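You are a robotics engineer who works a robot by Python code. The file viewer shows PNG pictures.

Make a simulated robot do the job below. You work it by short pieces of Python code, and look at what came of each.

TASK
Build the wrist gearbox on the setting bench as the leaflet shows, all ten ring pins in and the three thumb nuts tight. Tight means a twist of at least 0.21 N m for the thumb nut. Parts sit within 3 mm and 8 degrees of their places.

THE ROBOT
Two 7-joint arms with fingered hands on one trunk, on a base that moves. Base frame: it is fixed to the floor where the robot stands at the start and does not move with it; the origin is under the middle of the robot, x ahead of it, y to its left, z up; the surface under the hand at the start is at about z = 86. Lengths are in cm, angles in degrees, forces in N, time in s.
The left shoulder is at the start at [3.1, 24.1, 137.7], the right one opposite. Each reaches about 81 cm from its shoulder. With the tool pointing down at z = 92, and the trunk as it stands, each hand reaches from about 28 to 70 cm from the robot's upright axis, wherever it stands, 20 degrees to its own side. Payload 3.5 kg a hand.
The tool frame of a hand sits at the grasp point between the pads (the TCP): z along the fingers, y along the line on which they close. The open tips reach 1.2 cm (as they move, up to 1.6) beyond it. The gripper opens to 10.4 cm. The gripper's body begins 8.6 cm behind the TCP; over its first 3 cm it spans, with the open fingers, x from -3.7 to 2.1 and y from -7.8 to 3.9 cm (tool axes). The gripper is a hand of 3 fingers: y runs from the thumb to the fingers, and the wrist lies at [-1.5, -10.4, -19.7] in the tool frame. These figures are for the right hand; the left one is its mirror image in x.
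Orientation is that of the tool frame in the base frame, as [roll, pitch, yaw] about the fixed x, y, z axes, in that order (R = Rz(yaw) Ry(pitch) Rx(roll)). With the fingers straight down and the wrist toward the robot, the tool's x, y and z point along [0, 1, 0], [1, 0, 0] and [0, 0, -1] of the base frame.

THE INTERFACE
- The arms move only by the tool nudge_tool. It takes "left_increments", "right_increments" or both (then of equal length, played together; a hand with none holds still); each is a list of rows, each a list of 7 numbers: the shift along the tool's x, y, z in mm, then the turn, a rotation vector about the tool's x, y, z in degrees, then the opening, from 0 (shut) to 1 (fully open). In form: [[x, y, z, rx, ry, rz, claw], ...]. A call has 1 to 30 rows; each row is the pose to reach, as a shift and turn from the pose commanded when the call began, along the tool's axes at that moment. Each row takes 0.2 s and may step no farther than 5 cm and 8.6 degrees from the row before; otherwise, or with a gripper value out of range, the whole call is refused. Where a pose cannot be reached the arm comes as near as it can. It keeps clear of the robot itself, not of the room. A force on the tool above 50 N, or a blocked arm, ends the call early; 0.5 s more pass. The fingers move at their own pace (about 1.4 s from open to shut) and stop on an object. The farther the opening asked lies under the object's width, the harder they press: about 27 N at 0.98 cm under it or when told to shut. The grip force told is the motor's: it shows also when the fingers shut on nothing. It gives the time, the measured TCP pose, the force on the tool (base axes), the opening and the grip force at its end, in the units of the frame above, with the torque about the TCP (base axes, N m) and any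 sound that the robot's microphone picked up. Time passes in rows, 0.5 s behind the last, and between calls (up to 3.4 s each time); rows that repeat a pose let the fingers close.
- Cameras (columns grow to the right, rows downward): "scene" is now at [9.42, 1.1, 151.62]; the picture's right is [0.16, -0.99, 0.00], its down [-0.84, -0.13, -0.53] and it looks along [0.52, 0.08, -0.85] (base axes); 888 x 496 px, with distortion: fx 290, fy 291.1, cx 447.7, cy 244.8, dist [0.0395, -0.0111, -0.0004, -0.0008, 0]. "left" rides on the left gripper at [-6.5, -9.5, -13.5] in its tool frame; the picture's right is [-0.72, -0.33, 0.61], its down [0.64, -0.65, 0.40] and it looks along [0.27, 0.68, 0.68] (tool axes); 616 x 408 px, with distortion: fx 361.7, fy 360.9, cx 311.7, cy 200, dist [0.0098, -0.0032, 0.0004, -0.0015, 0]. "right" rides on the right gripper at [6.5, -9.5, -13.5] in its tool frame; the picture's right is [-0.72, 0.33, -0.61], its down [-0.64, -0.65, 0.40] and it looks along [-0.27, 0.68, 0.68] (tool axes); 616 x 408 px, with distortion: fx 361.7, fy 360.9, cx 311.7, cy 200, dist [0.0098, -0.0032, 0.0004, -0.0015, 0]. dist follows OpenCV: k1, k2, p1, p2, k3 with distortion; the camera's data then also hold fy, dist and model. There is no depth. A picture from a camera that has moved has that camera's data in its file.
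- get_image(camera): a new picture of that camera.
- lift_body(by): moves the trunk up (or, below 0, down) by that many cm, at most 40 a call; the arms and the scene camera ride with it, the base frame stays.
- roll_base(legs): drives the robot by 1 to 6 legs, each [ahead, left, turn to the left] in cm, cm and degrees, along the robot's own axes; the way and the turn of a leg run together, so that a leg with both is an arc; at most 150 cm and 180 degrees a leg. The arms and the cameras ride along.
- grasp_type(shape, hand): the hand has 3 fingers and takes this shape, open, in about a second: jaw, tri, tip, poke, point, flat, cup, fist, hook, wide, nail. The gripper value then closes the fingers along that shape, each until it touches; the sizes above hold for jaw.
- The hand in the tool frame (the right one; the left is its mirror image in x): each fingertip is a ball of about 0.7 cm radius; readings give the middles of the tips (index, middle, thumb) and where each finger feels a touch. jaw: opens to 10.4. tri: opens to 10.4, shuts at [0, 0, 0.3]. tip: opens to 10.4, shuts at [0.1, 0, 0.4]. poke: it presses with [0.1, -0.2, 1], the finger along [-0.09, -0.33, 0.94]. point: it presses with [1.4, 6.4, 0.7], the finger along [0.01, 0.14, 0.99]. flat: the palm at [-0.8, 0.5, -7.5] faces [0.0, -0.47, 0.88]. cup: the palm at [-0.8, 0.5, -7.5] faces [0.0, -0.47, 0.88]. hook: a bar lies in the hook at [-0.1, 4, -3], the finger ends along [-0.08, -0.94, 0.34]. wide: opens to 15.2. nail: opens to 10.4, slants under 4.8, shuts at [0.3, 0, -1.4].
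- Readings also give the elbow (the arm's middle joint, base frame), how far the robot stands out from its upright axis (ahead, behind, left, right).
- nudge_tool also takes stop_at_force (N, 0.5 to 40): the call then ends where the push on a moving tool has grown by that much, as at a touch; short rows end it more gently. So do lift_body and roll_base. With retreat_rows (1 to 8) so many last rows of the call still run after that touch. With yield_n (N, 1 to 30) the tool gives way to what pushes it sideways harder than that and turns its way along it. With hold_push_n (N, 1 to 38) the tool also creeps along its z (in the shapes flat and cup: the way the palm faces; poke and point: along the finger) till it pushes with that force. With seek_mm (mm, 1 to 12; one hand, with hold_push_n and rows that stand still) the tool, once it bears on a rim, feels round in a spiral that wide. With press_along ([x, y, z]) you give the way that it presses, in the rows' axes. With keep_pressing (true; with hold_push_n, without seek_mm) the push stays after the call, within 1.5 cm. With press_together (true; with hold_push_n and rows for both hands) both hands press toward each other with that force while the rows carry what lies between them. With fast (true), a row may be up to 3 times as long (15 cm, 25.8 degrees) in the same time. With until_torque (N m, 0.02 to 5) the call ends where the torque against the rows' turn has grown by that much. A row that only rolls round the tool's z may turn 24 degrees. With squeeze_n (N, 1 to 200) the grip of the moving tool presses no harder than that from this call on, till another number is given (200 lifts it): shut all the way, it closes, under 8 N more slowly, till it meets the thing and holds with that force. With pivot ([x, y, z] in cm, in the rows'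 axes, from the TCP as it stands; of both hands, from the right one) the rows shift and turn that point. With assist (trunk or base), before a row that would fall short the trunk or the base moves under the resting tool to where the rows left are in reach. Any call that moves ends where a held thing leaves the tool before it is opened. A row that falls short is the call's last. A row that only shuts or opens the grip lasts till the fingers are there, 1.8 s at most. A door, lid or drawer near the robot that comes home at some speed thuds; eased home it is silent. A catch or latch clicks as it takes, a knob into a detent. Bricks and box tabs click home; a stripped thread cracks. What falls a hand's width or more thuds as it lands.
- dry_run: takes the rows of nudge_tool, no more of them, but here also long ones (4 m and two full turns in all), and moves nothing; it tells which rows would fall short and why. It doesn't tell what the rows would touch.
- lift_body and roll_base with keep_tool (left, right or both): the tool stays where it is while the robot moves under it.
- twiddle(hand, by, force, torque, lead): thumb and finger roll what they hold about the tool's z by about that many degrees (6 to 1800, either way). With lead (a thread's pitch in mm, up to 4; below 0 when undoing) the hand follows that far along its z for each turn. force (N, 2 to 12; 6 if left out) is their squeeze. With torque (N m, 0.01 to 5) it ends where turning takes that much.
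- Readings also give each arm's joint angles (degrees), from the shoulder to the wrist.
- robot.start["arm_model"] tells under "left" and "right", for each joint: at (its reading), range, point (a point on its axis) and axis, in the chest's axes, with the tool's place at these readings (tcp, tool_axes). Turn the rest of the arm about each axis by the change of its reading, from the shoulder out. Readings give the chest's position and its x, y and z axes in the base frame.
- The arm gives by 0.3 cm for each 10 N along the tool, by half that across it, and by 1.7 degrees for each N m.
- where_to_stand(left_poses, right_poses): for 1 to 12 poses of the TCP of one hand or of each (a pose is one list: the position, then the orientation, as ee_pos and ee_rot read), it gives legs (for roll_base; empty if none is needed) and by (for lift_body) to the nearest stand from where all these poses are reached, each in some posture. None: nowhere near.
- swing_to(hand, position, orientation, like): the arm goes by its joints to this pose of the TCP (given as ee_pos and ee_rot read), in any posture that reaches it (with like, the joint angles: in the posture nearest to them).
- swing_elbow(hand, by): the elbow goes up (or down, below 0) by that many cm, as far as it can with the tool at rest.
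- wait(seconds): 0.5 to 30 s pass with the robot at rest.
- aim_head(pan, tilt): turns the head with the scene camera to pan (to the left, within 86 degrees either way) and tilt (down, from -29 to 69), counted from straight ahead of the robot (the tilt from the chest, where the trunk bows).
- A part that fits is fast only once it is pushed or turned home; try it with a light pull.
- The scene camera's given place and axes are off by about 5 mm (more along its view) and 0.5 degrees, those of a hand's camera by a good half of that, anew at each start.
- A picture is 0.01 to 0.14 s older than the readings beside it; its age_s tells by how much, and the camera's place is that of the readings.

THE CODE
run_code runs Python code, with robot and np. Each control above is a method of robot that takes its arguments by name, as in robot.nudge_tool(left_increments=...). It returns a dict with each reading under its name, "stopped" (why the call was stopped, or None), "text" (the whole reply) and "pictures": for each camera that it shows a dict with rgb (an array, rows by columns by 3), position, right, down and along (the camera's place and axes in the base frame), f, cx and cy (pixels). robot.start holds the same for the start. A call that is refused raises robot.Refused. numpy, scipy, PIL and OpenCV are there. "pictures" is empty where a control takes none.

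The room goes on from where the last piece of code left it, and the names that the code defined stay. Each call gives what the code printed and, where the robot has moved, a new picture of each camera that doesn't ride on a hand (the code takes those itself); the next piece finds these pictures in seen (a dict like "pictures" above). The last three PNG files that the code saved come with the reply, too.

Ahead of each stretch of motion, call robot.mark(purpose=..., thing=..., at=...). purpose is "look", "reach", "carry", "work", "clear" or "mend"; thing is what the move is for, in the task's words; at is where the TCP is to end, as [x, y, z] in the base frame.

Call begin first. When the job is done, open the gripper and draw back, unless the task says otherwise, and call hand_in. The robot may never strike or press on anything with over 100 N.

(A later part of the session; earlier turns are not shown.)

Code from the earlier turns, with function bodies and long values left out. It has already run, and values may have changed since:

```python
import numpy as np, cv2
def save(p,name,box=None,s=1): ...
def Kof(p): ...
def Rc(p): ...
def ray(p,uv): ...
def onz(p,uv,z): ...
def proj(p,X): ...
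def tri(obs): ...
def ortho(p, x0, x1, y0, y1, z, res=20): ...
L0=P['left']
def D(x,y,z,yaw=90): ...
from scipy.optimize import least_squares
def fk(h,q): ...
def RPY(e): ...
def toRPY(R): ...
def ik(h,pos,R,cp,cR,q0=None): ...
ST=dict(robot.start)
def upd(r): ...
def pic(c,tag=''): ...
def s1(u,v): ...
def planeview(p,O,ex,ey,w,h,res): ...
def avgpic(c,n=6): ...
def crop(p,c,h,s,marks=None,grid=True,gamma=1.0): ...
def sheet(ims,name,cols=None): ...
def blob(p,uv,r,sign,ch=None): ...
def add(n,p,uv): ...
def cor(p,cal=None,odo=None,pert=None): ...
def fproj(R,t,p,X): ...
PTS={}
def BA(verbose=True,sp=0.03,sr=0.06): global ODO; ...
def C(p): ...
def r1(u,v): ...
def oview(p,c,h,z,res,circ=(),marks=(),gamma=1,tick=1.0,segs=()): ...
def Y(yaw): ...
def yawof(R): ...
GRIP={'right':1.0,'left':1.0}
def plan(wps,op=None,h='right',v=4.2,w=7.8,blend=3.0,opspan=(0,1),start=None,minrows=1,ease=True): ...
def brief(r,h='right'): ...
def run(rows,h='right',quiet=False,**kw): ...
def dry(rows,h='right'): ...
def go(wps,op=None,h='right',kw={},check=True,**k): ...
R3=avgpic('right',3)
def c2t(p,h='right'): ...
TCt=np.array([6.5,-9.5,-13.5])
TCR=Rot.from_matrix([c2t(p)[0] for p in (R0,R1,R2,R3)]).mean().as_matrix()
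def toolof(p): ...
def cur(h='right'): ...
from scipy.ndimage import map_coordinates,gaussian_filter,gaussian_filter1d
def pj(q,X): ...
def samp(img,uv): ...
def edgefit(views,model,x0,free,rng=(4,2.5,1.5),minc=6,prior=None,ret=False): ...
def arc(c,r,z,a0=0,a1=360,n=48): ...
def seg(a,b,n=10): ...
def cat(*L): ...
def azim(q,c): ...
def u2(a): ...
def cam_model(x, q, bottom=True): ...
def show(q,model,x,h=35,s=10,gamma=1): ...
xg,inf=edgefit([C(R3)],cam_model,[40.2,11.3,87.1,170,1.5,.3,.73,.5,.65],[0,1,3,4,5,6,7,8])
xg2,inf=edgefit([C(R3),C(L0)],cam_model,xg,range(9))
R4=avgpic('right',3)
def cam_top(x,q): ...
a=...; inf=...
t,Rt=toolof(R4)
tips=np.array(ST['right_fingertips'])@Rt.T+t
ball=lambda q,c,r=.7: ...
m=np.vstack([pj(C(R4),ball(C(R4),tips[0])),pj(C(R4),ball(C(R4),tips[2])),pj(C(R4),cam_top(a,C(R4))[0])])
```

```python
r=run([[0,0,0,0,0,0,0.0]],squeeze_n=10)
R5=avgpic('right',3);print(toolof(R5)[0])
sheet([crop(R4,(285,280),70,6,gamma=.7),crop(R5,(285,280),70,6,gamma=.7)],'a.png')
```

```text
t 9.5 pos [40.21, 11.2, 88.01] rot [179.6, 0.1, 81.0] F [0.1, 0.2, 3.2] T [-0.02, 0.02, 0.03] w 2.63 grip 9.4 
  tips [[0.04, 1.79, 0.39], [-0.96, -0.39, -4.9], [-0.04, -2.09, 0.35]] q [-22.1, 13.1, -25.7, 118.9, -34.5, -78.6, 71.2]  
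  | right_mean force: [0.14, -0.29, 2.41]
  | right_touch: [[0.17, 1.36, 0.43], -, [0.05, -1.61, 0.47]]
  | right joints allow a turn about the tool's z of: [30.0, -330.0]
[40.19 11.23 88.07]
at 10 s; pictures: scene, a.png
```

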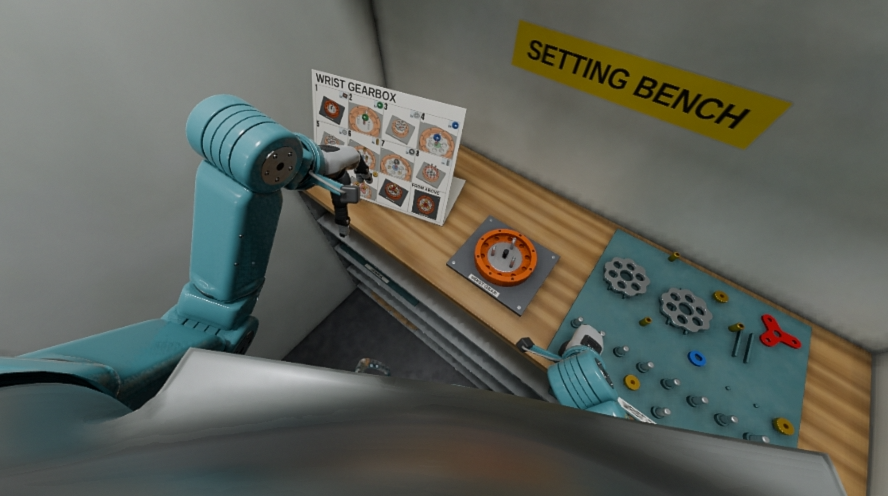

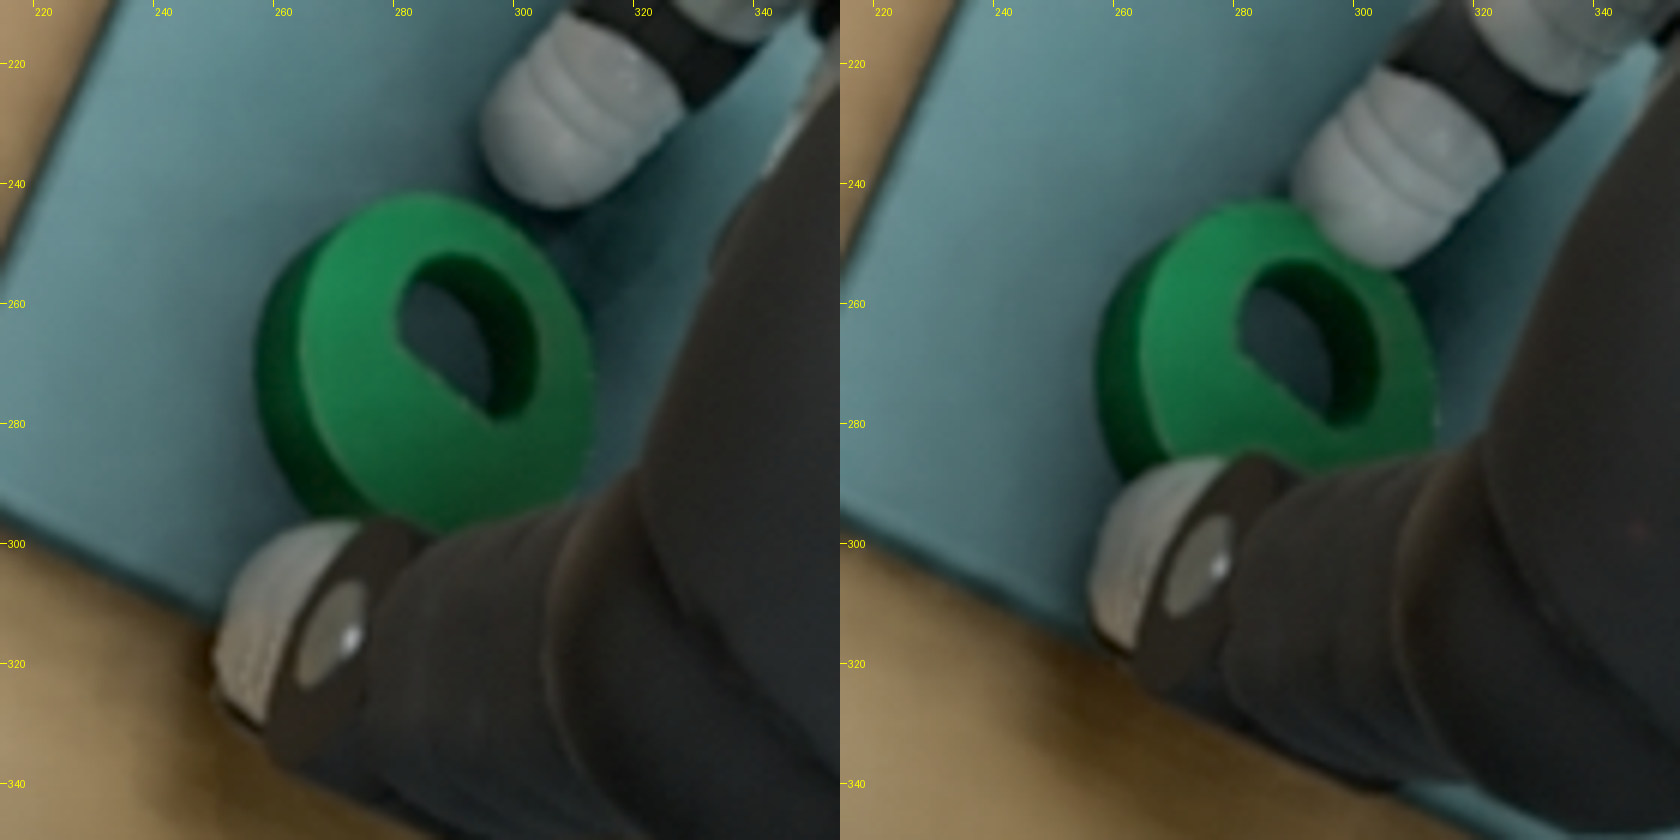

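```python
robot.mark(purpose="carry",thing="green cam",at=[50.95,34.05,90.3])
r=go([((40.2,11.3,93.5),81),((48.5,29,96.5),172),((50.95,34.05,96),183.8),((50.95,34.05,93.6),183.8)],blend=2.5)
R6=avgpic('right',4);print(toolof(R6)[0],toRPY(toolof(R6)[1]))
save(R6,'r.png',None,2)
sheet([crop(R5,(285,280),70,6,gamma=.7),crop(R6,(285,280),70,6,gamma=.7)],'a.png')
```

```text
t 10.6 pos [40.23, 11.36, 90.94] rot [-179.7, -0.1, 82.5] F [-0.5, -0.1, 0.4] T [0.01, 0.01, 0.01] w 0.47 grip 0.0 
  tips [[0.16, 0.97, 0.51], [-0.95, -0.41, -4.84], [0.05, -1.19, 0.27]] q [-22.0, 12.7, -25.0, 125.2, -32.7, -83.0, 65.8] STOP stopped in row 3 (right hand): the held thing left the tool; the commanded pose is now the measured one
  | right joints allow a turn about the tool's z of: [30.0, -330.0]
  | stopped in row 3 (right hand): the held thing left the tool; the commanded pose is now the measured one
[40.17 11.58 90.95] [-179.69   -0.09   82.38]
at 11 s; pictures: scene, r.png, a.png
```

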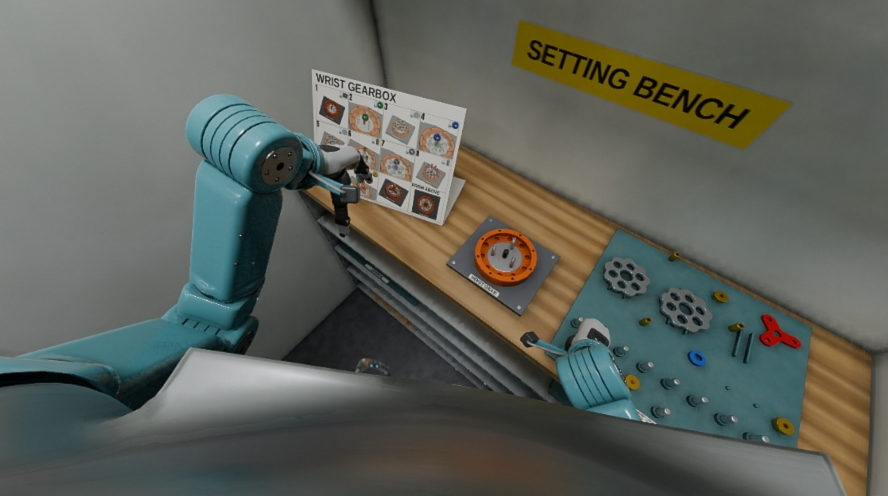

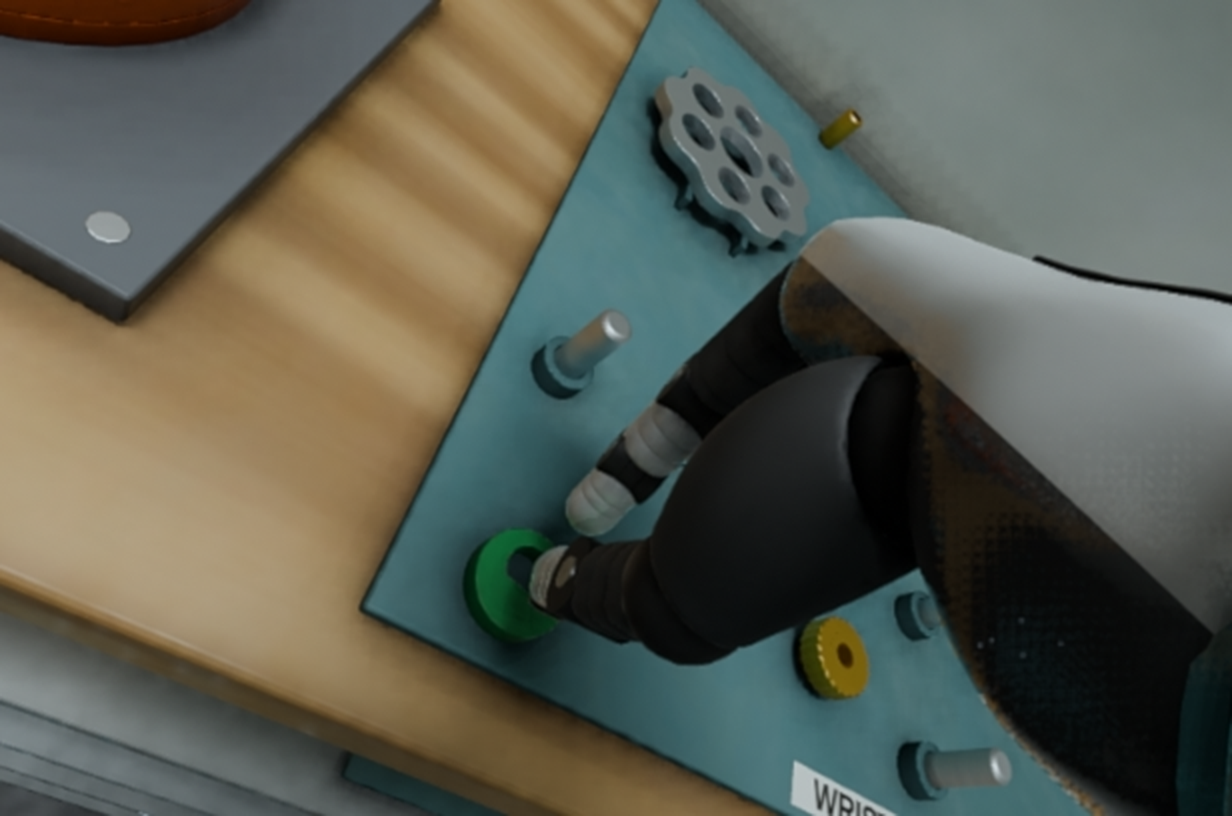

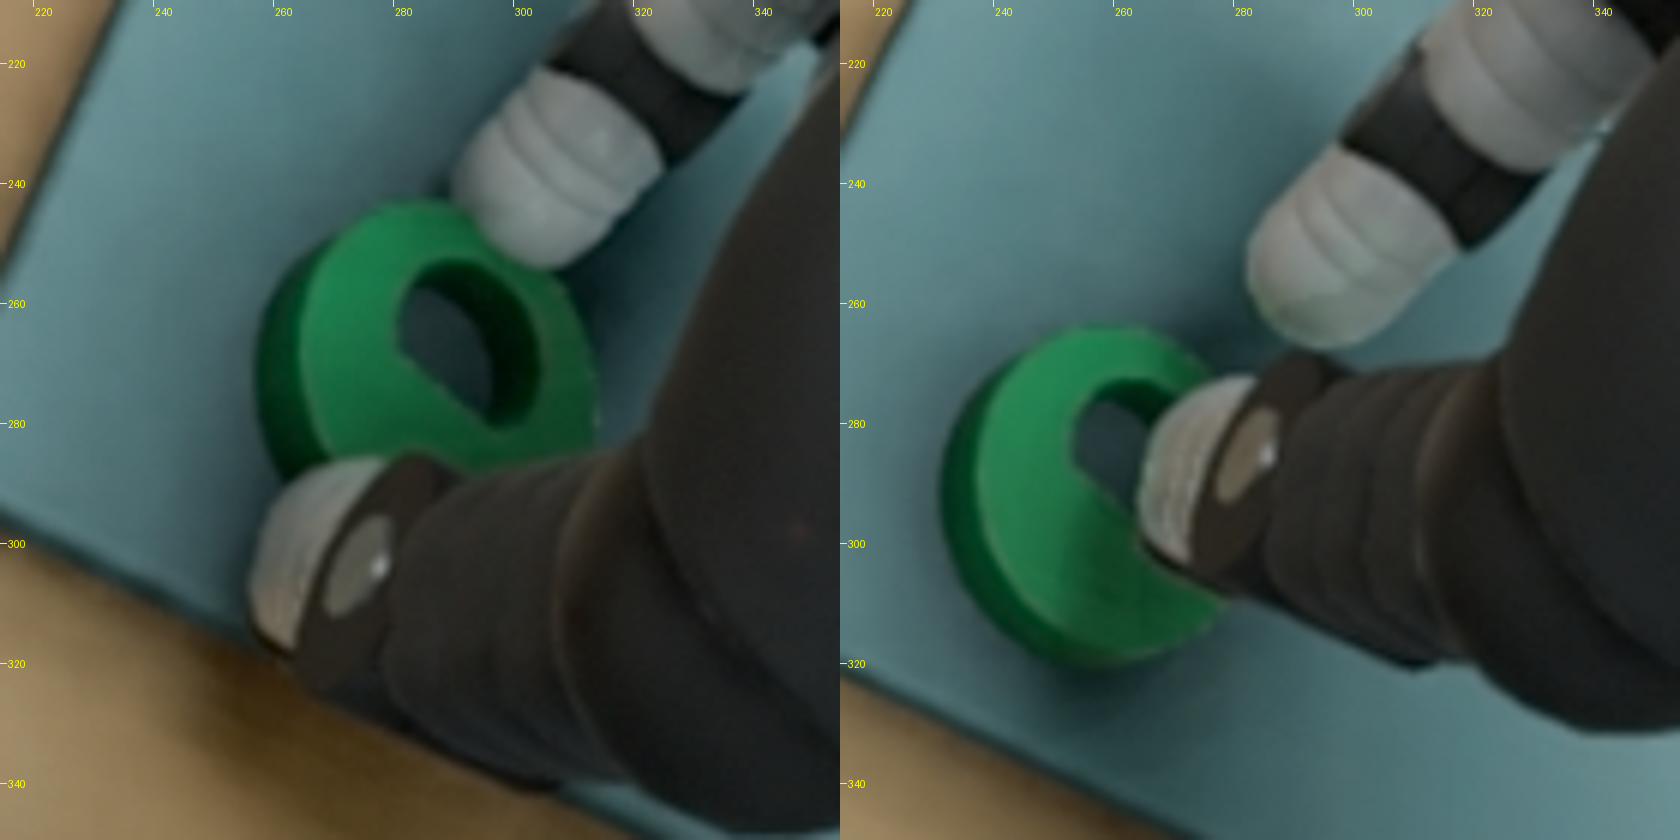

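```python
robot.mark(purpose="mend",thing="green cam",at=[40.1,11.35,87.8])
r=upd(robot.grasp_type(shape="nail",hand="right"));brief(r);GRIP['right']=1.0
R7=avgpic('right',3);print(toolof(R7)[0])
x=xg2.copy();x[2]=87.6;x[:2]=onz(C(R7),(260,292),87.6)[:2]
a,inf=edgefit([C(R7)],cam_top,x,[0,1,3,4,5,6,7],rng=(5,3,1.5));print(a,inf)
sheet([show(C(R7),cam_top,a)],'a.png');save(R7,'r.png',None,2)
print(robot.dry_run(right_increments=[[0,0,0,0,0,0,.385]])['text'])
```

```text
t 11.5 pos [40.25, 11.37, 90.92] rot [-179.8, 0.1, 82.3] F [-0.9, -0.6, -0.6] T [0.0, -0.02, 0.03] w 9.5 grip 0.1 
  tips [[0.03, 5.12, 0.39], [-0.95, -0.41, -4.84], [0.12, -5.48, 0.26]] q [-22.1, 12.7, -25.0, 125.1, -32.8, -83.0, 65.8]  
[40.2  11.59 90.93]
[ 39.78  11.68  87.6  167.37   1.43   0.32   0.71   0.47   0.02] n=101 inl=0.90 med=0.12
every row is in reach
right fingertips at the last pose, as now bent (base frame): [[45.8, 10.8, 90.6], [39.7, 10.7, 95.8], [34.4, 12.3, 90.9]]
at 13 s; pictures: scene, a.png, r.png
```

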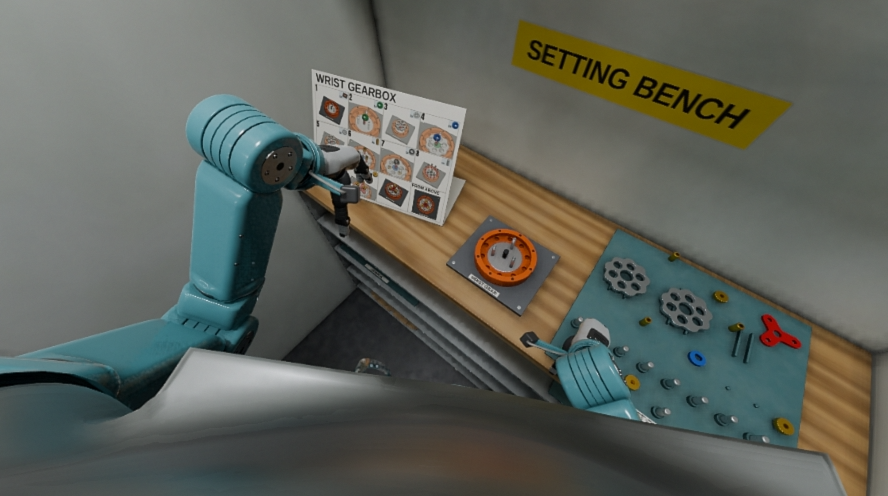

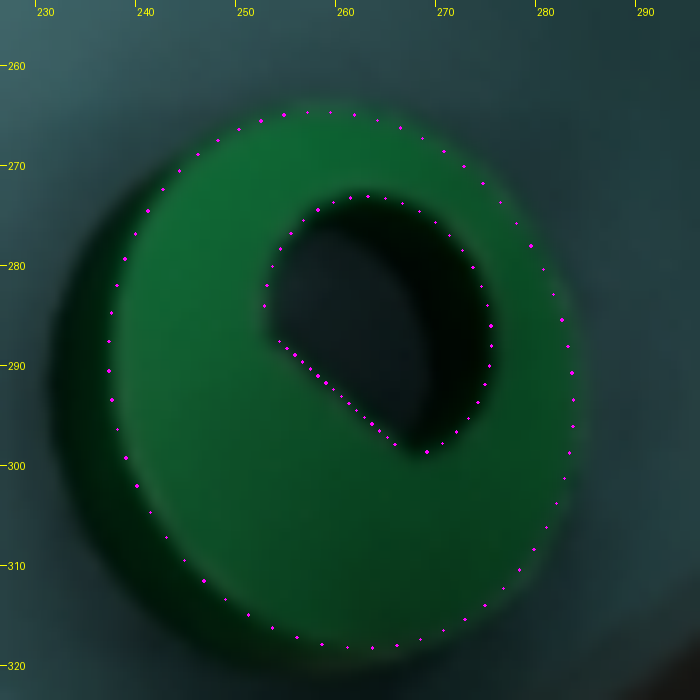

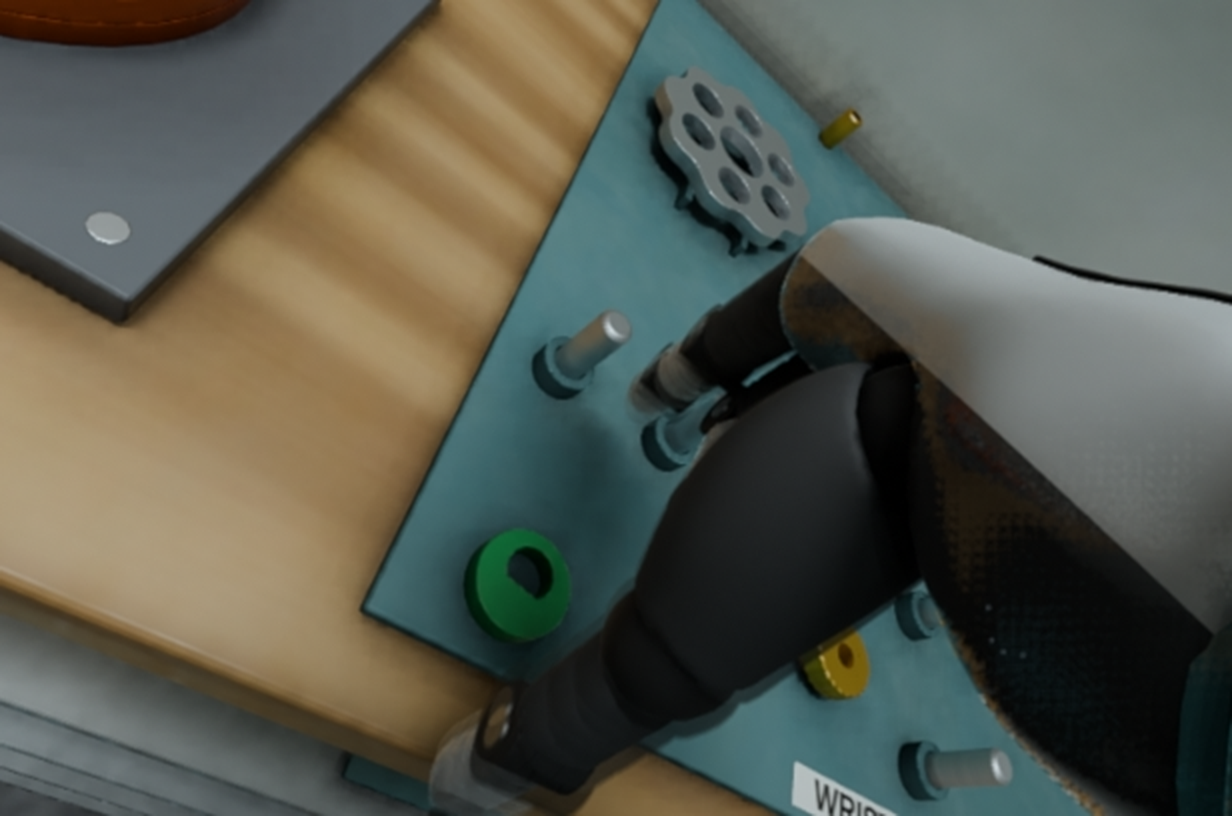

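```python
p,R=cur()
r=go([((p[0]-.3,p[1]-.1,89.6),81)],op=.385,minrows=5,opspan=(0,.3))
R8=avgpic('right',3);print(toolof(R8)[0])
sheet([crop(R8,(285,280),70,6,gamma=.7)],'a.png')
```

```text
t 16.6 pos [39.92, 11.34, 89.57] rot [-179.7, 0.0, 81.3] F [0.2, 0.2, 0.0] T [0.02, -0.03, 0.03] w 4.01 grip 0.1 
  tips [[0.09, 2.69, -1.26], [-0.97, -0.3, -4.93], [0.09, -2.4, -1.58]] q [-22.6, 12.1, -25.0, 122.5, -33.9, -80.9, 68.0]  
  | right joints allow a turn about the tool's z of: [20.0, -340.0]
[40.   11.59 89.73]
at 17 s; pictures: scene, a.png
```

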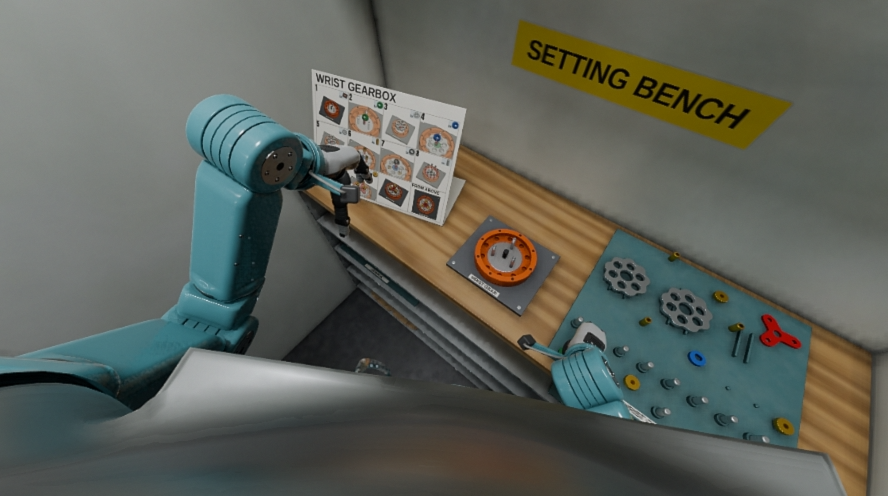

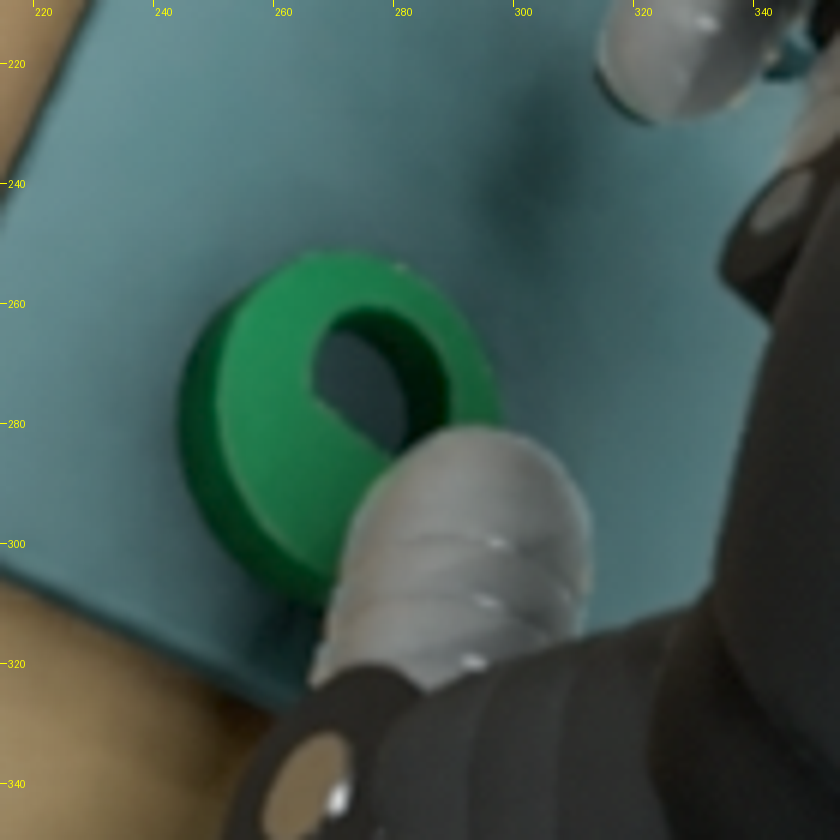

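```python
x=xg2.copy();x[2]=87.6;x[:2]=onz(C(R8),(274,279),87.6)[:2];x[4]=1.44
a,inf=edgefit([C(R8)],cam_top,x,[0,1,3],rng=(5,3,1.5));print(a,inf)
p,R=cur()
c=a[:2]+np.array([.08,-.11]);tgt=c-(R@np.array([.09,.1,0]))[:2];print(p,tgt)
r=go([((*tgt,87.2),81)],v=1.5)
r=go([((*cur()[0][:2],85.6),None)],v=.25,ease=False,kw=dict(stop_at_force=3))
R9=avgpic('right',3);print(toolof(R9)[0])
sheet([crop(R9,(315,260),70,6,gamma=.7)],'a.png')
```

```text
[ 39.95  11.72  87.6  165.39   1.44   0.31   0.73   0.48   0.02] n=85 inl=0.76 med=0.23
[40.   11.59 89.73] [39.91 11.53]
t 17.7 pos [39.71, 11.35, 87.12] rot [179.9, 0.3, 80.8] F [0.5, 0.4, 0.1] T [-0.03, -0.01, 0.01] w 4.03 grip 0.0 
  tips [[0.19, 2.65, -1.45], [-0.87, -0.47, -4.71], [0.12, -2.83, -1.51]] q [-22.3, 12.2, -25.8, 117.1, -35.3, -77.6, 71.9]  
  | right joints allow a turn about the tool's z of: [20.0, -330.0]
t 19.4 pos [39.84, 11.26, 86.19] rot [179.8, 0.2, 80.8] F [-0.6, 1.1, 2.3] T [-0.04, 0.0, -0.01] w 4.06 grip 0.1 
  tips [[0.19, 2.65, -1.45], [-0.87, -0.47, -4.71], [0.12, -2.83, -1.51]] q [-22.1, 12.0, -25.7, 114.9, -35.7, -75.8, 73.0] STOP stopped in row 6 (right hand): the force on the tool changed by as much as was asked; the commanded pose now lies on the row's line, as far along as the tool got
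  | right_touch: [[0.48, 2.28, -0.67], -, -]
  | right joints allow a turn about the tool's z of: [20.0, -110.0]
  | stopped in row 6 (right hand): the force on the tool changed by as much as was asked; the commanded pose now lies on the row's line, as far along as the tool got
[39.83 11.31 86.07]
at 19 s; pictures: scene, a.png
```

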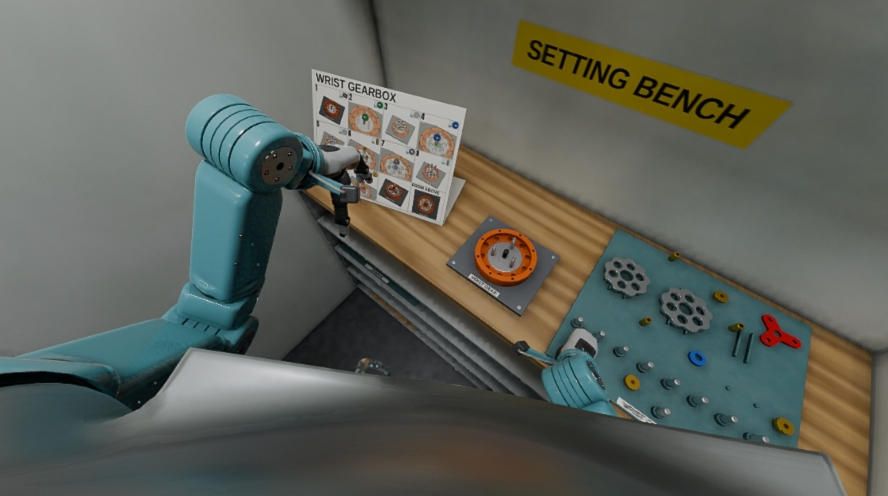

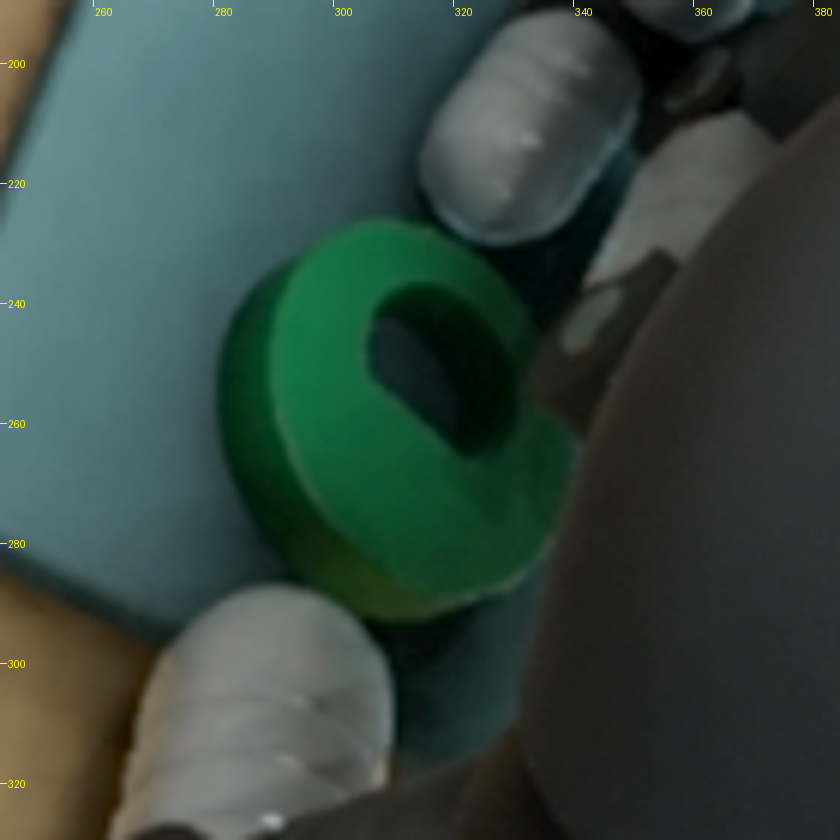

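```python
r=run([[0,0,0,0,0,0,0.0]],squeeze_n=5,hold_push_n=3)
R10=avgpic('right',3);print(toolof(R10)[0])
r=run([[0,0,-4,0,0,0,0],[0,0,-12,0,0,0,0],[0,0,-20,0,0,0,0]])
R11=avgpic('right',3);print(toolof(R11)[0])
sheet([crop(R10,(315,260),70,6,gamma=.7),crop(R11,(315,260),70,6,gamma=.7)],'a.png')
```

```text
t 21.4 pos [39.82, 11.27, 86.16] rot [179.8, 0.2, 80.8] F [-1.2, -0.7, 3.4] T [0.03, -0.02, 0.04] w 2.49 grip 4.6 
  tips [[0.26, 1.92, -1.36], [-0.74, -0.29, -5.47], [0.21, -2.11, -1.52]] q [-22.1, 12.0, -25.7, 114.9, -35.6, -75.7, 73.0]  
  | right_touch: [[0.18, 1.37, -1.09], -, [0.21, -1.62, -1.23]]
  | right joints allow a turn about the tool's z of: [20.0, -110.0]
[39.8  11.33 86.04]
t 22.3 pos [39.67, 11.49, 87.89] rot [179.9, 0.3, 80.8] F [0.1, 0.1, 0.0] T [0.0, 0.01, 0.01] w 2.43 grip 5.1 
  tips [[0.26, 1.92, -1.36], [-0.79, -0.21, -5.58], [0.21, -2.11, -1.52]] q [-22.6, 11.8, -25.6, 118.8, -35.4, -78.6, 70.7]  
  | right_touch: [[0.25, 1.37, -1.33], -, [0.21, -1.53, -1.29]]
  | right joints allow a turn about the tool's z of: [20.0, -330.0]
[39.73 11.3  87.87]
at 22 s; pictures: scene, a.png
```

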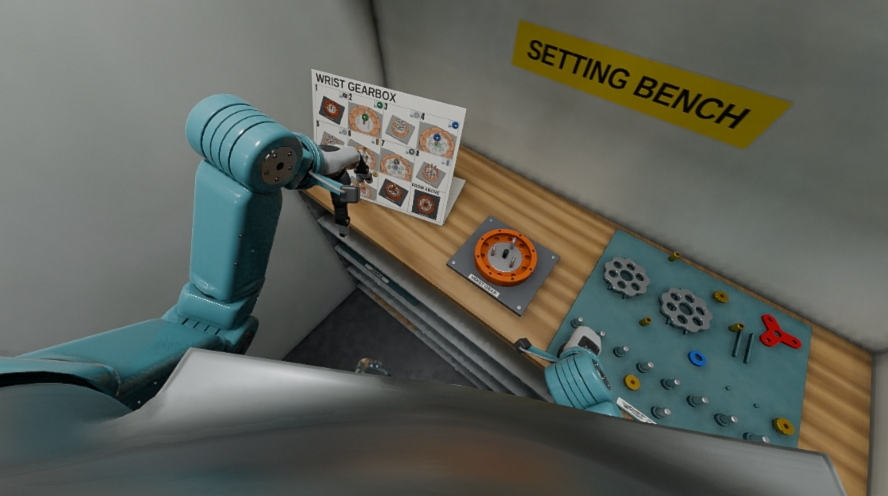

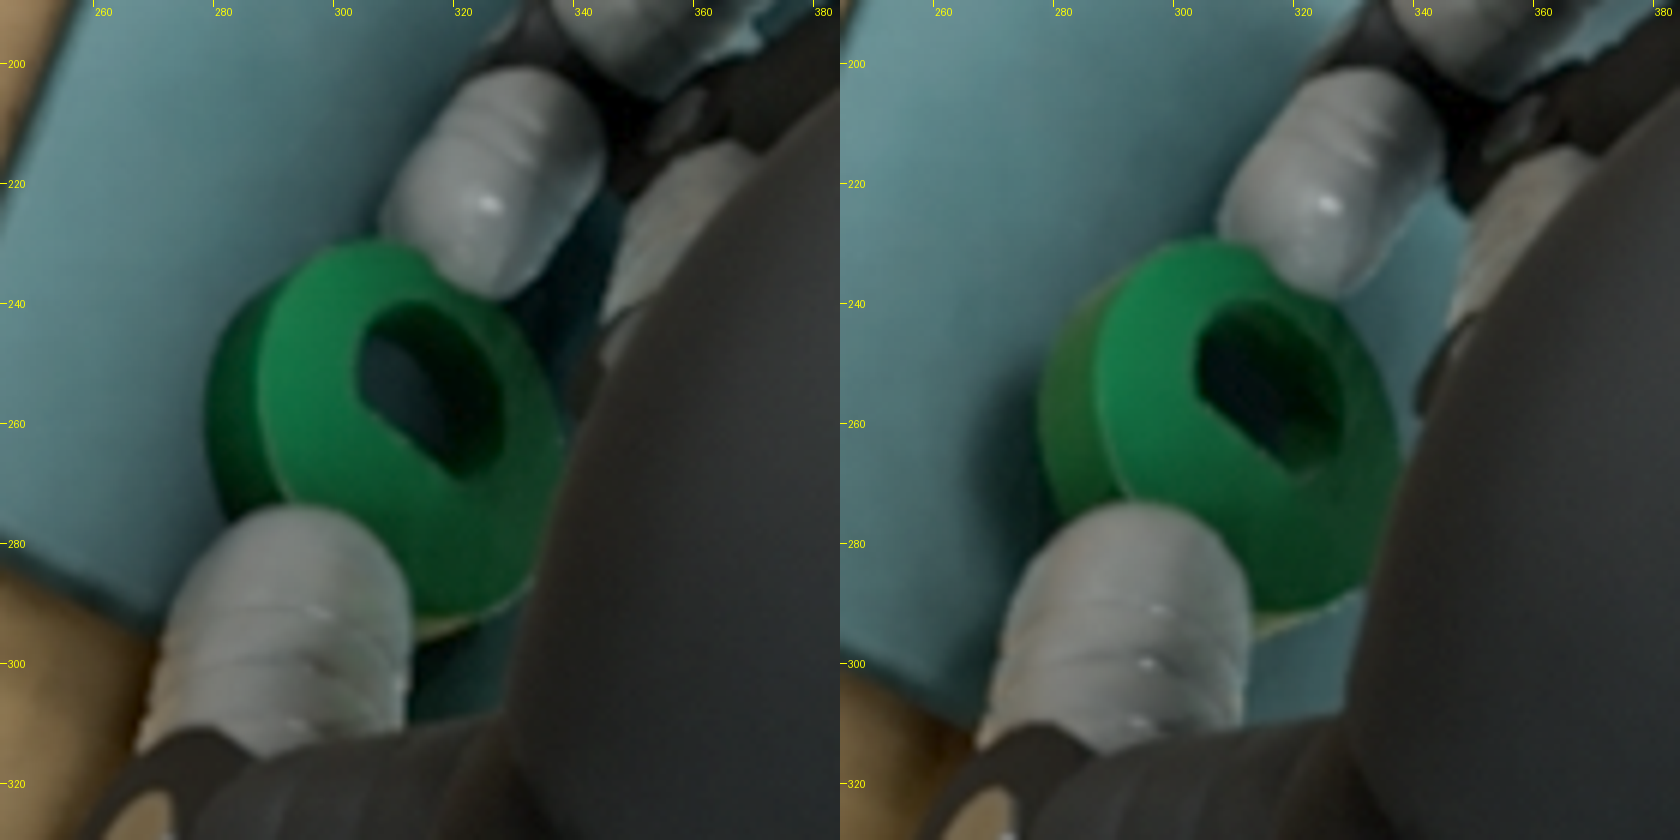

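```python
def intool(p):
    """picture with its camera in a level frame at the TCP: X=tool y, Y=tool x, Z=up (-tool z)"""
    R=Y(90);q=dict(p);q['position']=R@TCt;q['right'],q['down'],q['along']=(R@TCR).T;q['tag']=''
    return cor(q)
qi=intool(R11)
x=xg2.copy();x[2]=1.4;x[:2]=onz(qi,(313,261),1.4)[:2];x[4]=1.44;x[3]=175
gi,inf=edgefit([qi],cam_top,x,[0,1,3,4,5,6,7],rng=(5,3,1.5));print(gi,inf)
yawp=90+(270.9-gi[3]);print(yawp)
robot.mark(purpose="carry",thing="green cam",at=[50.95,34.0,88.8])
r=go([((40.2,11.6,93),83),((48.5,29,95),yawp-10),((51.05,34.05,94.5),yawp),((51.05,34.05,93.0),yawp)],blend=2.5,v=3.6)
R12=avgpic('right',4);print(toolof(R12)[0],toRPY(toolof(R12)[1]))
save(R12,'r.png',None,2)
sheet([show(qi,cam_top,gi,gamma=.7),crop(R12,(285,280),70,5,gamma=.7)],'a.png')
```

```text
[ -0.25   0.29   1.4  179.65   1.43   0.33   0.68   0.48   0.02] n=91 inl=0.78 med=0.16
181.2502090349998
t 25.9 pos [50.99, 33.94, 93.19] rot [180.0, 0.2, -178.5] F [0.3, -0.2, -1.2] T [0.01, -0.01, 0.01] w 2.42 grip 4.7 
  tips [[0.26, 1.92, -1.36], [-0.79, -0.21, -5.58], [0.21, -2.11, -1.52]] q [35.5, 20.9, -46.5, 78.8, 54.3, -57.4, -29.3]  
  | right_touch: [[0.22, 1.39, -1.26], -, [0.12, -1.55, -1.23]]
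  | right joints allow a turn about the tool's z of: [100.0, -60.0]
[51.23 34.   93.14] [-179.97    0.15 -178.46]
at 26 s; pictures: scene, r.png, a.png
```

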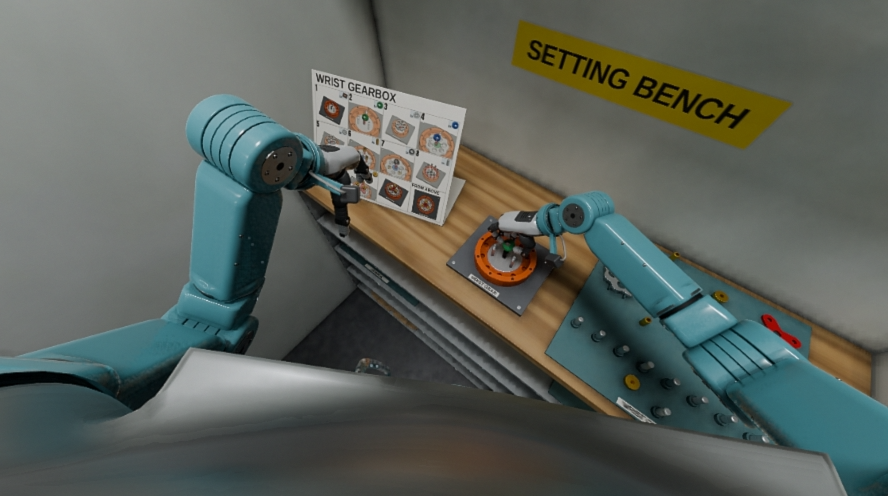

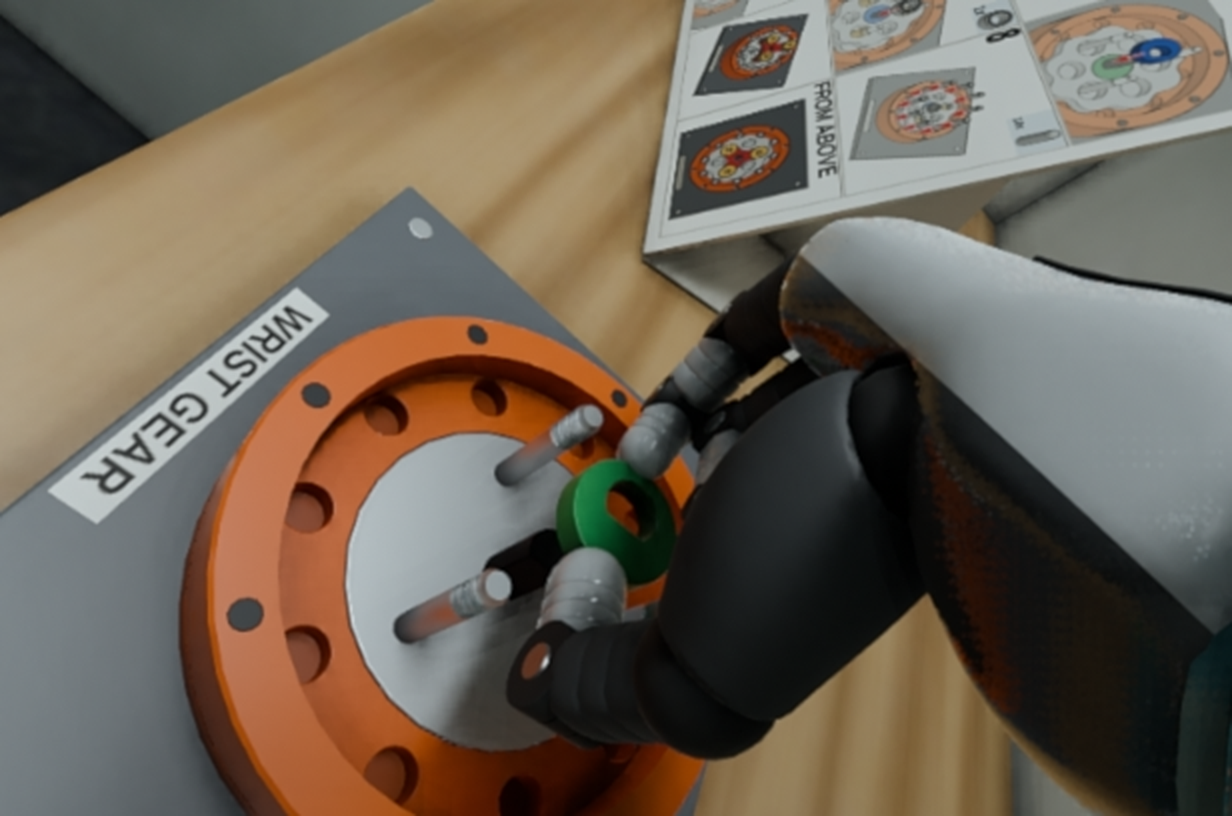

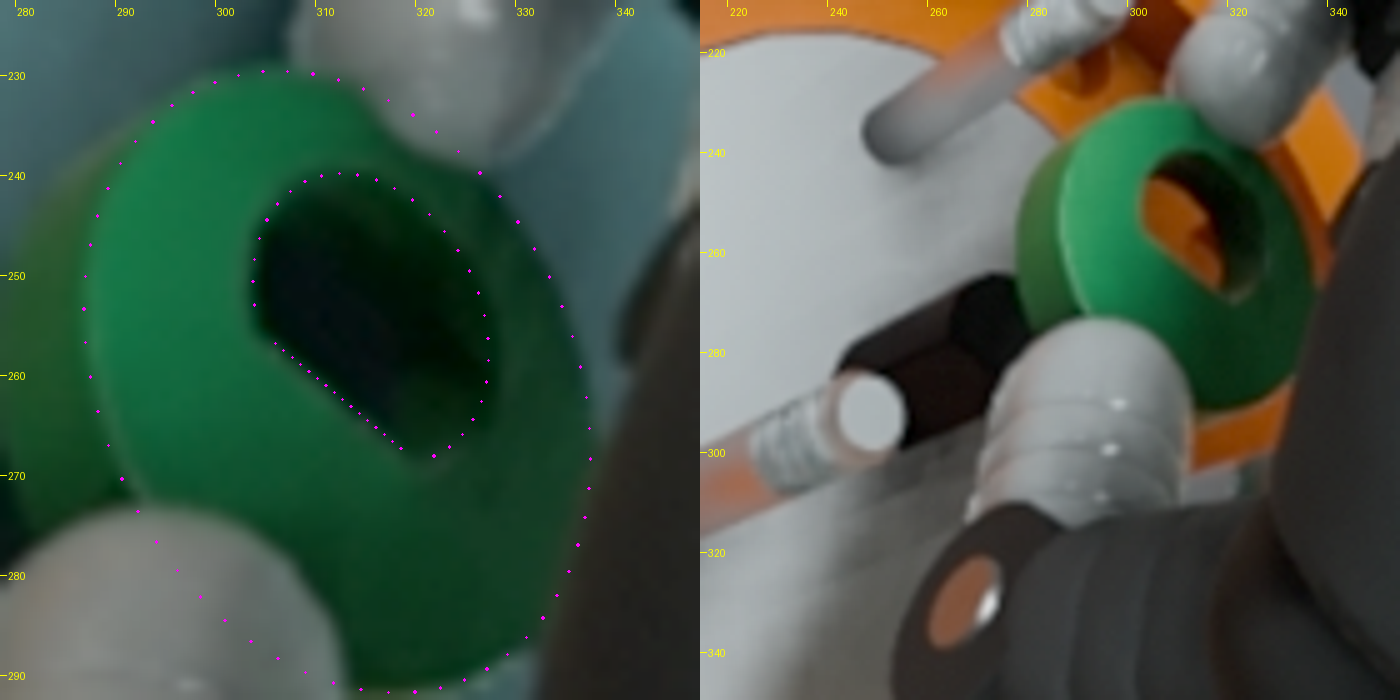

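```python
def autoadd(p,names=None,verbose=True):
    q=C(p);out=[]
    for n in (names or [f'r{k}' for k in range(8)]+['sFL','sFR','sBL','sBR']):
        X=PTS[n];uv=pj(q,X)[0];d=(X-q['position'])@q['along']
        if d<1 or not(8<uv[0]<p['rgb'].shape[1]-8 and 8<uv[1]<p['rgb'].shape[0]-8): continue
        rad=(.33 if n[0]=='r' else .5)*q['f']/d*1.25+2.5
        b=blob(p,uv,rad+3,-1,(1,0,0)) if n[0]=='r' else blob(p,uv,rad+3,1)
        if b is not None: b=blob(p,b,rad,-1,(1,0,0)) if n[0]=='r' else blob(p,b,rad,1)
        out.append((n,uv,b))
        if verbose: print(n,uv,b)
    return out
o=autoadd(R12)
for n,uv,b in o:
    if n in('r0','r7','r6','r5','sFL'): add(n,R12,b)
add('sFR',R4,blob(R4,(49.5,69.3),16,1));add('sFR',R7,blob(R7,(54,113.5),15,1))
def camcentre(p,q,z,uv):
    x=xg2.copy();x[2]=z;x[:2]=onz(q,uv,z)[:2];x[4]=1.44
    a,inf=edgefit([q],cam_top,x,[0,1,3,4],rng=(5,3,1.5));return pj(q,a[:3])[0],a
for p,uv in ((L0,(574.5,278)),(R3,(249.5,296)),(R4,(289,272))): add('g',p,camcentre(p,C(p),87.5,uv)[0])
for p,uv in ((R7,(260,292)),(R8,(274,279)),(R9,(315,258))): add('h',p,camcentre(p,C(p),87.5,uv)[0])
PTS['g']=np.array([40,11.5,87.5]);PTS['h']=PTS['g'].copy()
TOOLOBS=[((.11,-.125,.47),camcentre(R5,C(R5),87.5,(289,272))[0]),((.2,-.1,-1.42),pj(qi,gi[:3])[0])]
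ZPRI={'g':(87.55,.08),'h':(87.55,.08)}
print(TOOLOBS)
sheet([crop(R7,(300,170),30,10,proj(C(R7),PTS['p0'])),crop(R7,(490,380),30,10,proj(C(R7),PTS['p9'])),crop(R4,(330,135),30,10,proj(C(R4),PTS['p0'])),crop(R4,(535,372),30,10,proj(C(R4),PTS['p9']))],'a.png',2)
```

```text
r0 [310.83 194.24] [304.05 217.19]
r1 [353.15 261.72] [329.21 272.59]
r2 [355.17 346.43] [366.99 358.63]
r5 [125.6  299.01] [122.21 306.92]
r6 [160.26 190.98] [157.6  197.24]
r7 [240.23 161.87] [238.54 165.42]
sFL [211.07 109.95] [209.62 113.85]
sBL [371.55 255.94] [423.95 226.18]
[((0.11, -0.125, 0.47), array([290.47, 271.94])), ((0.2, -0.1, -1.42), array([313.42, 259.65]))]
at 26 s; pictures: a.png
```

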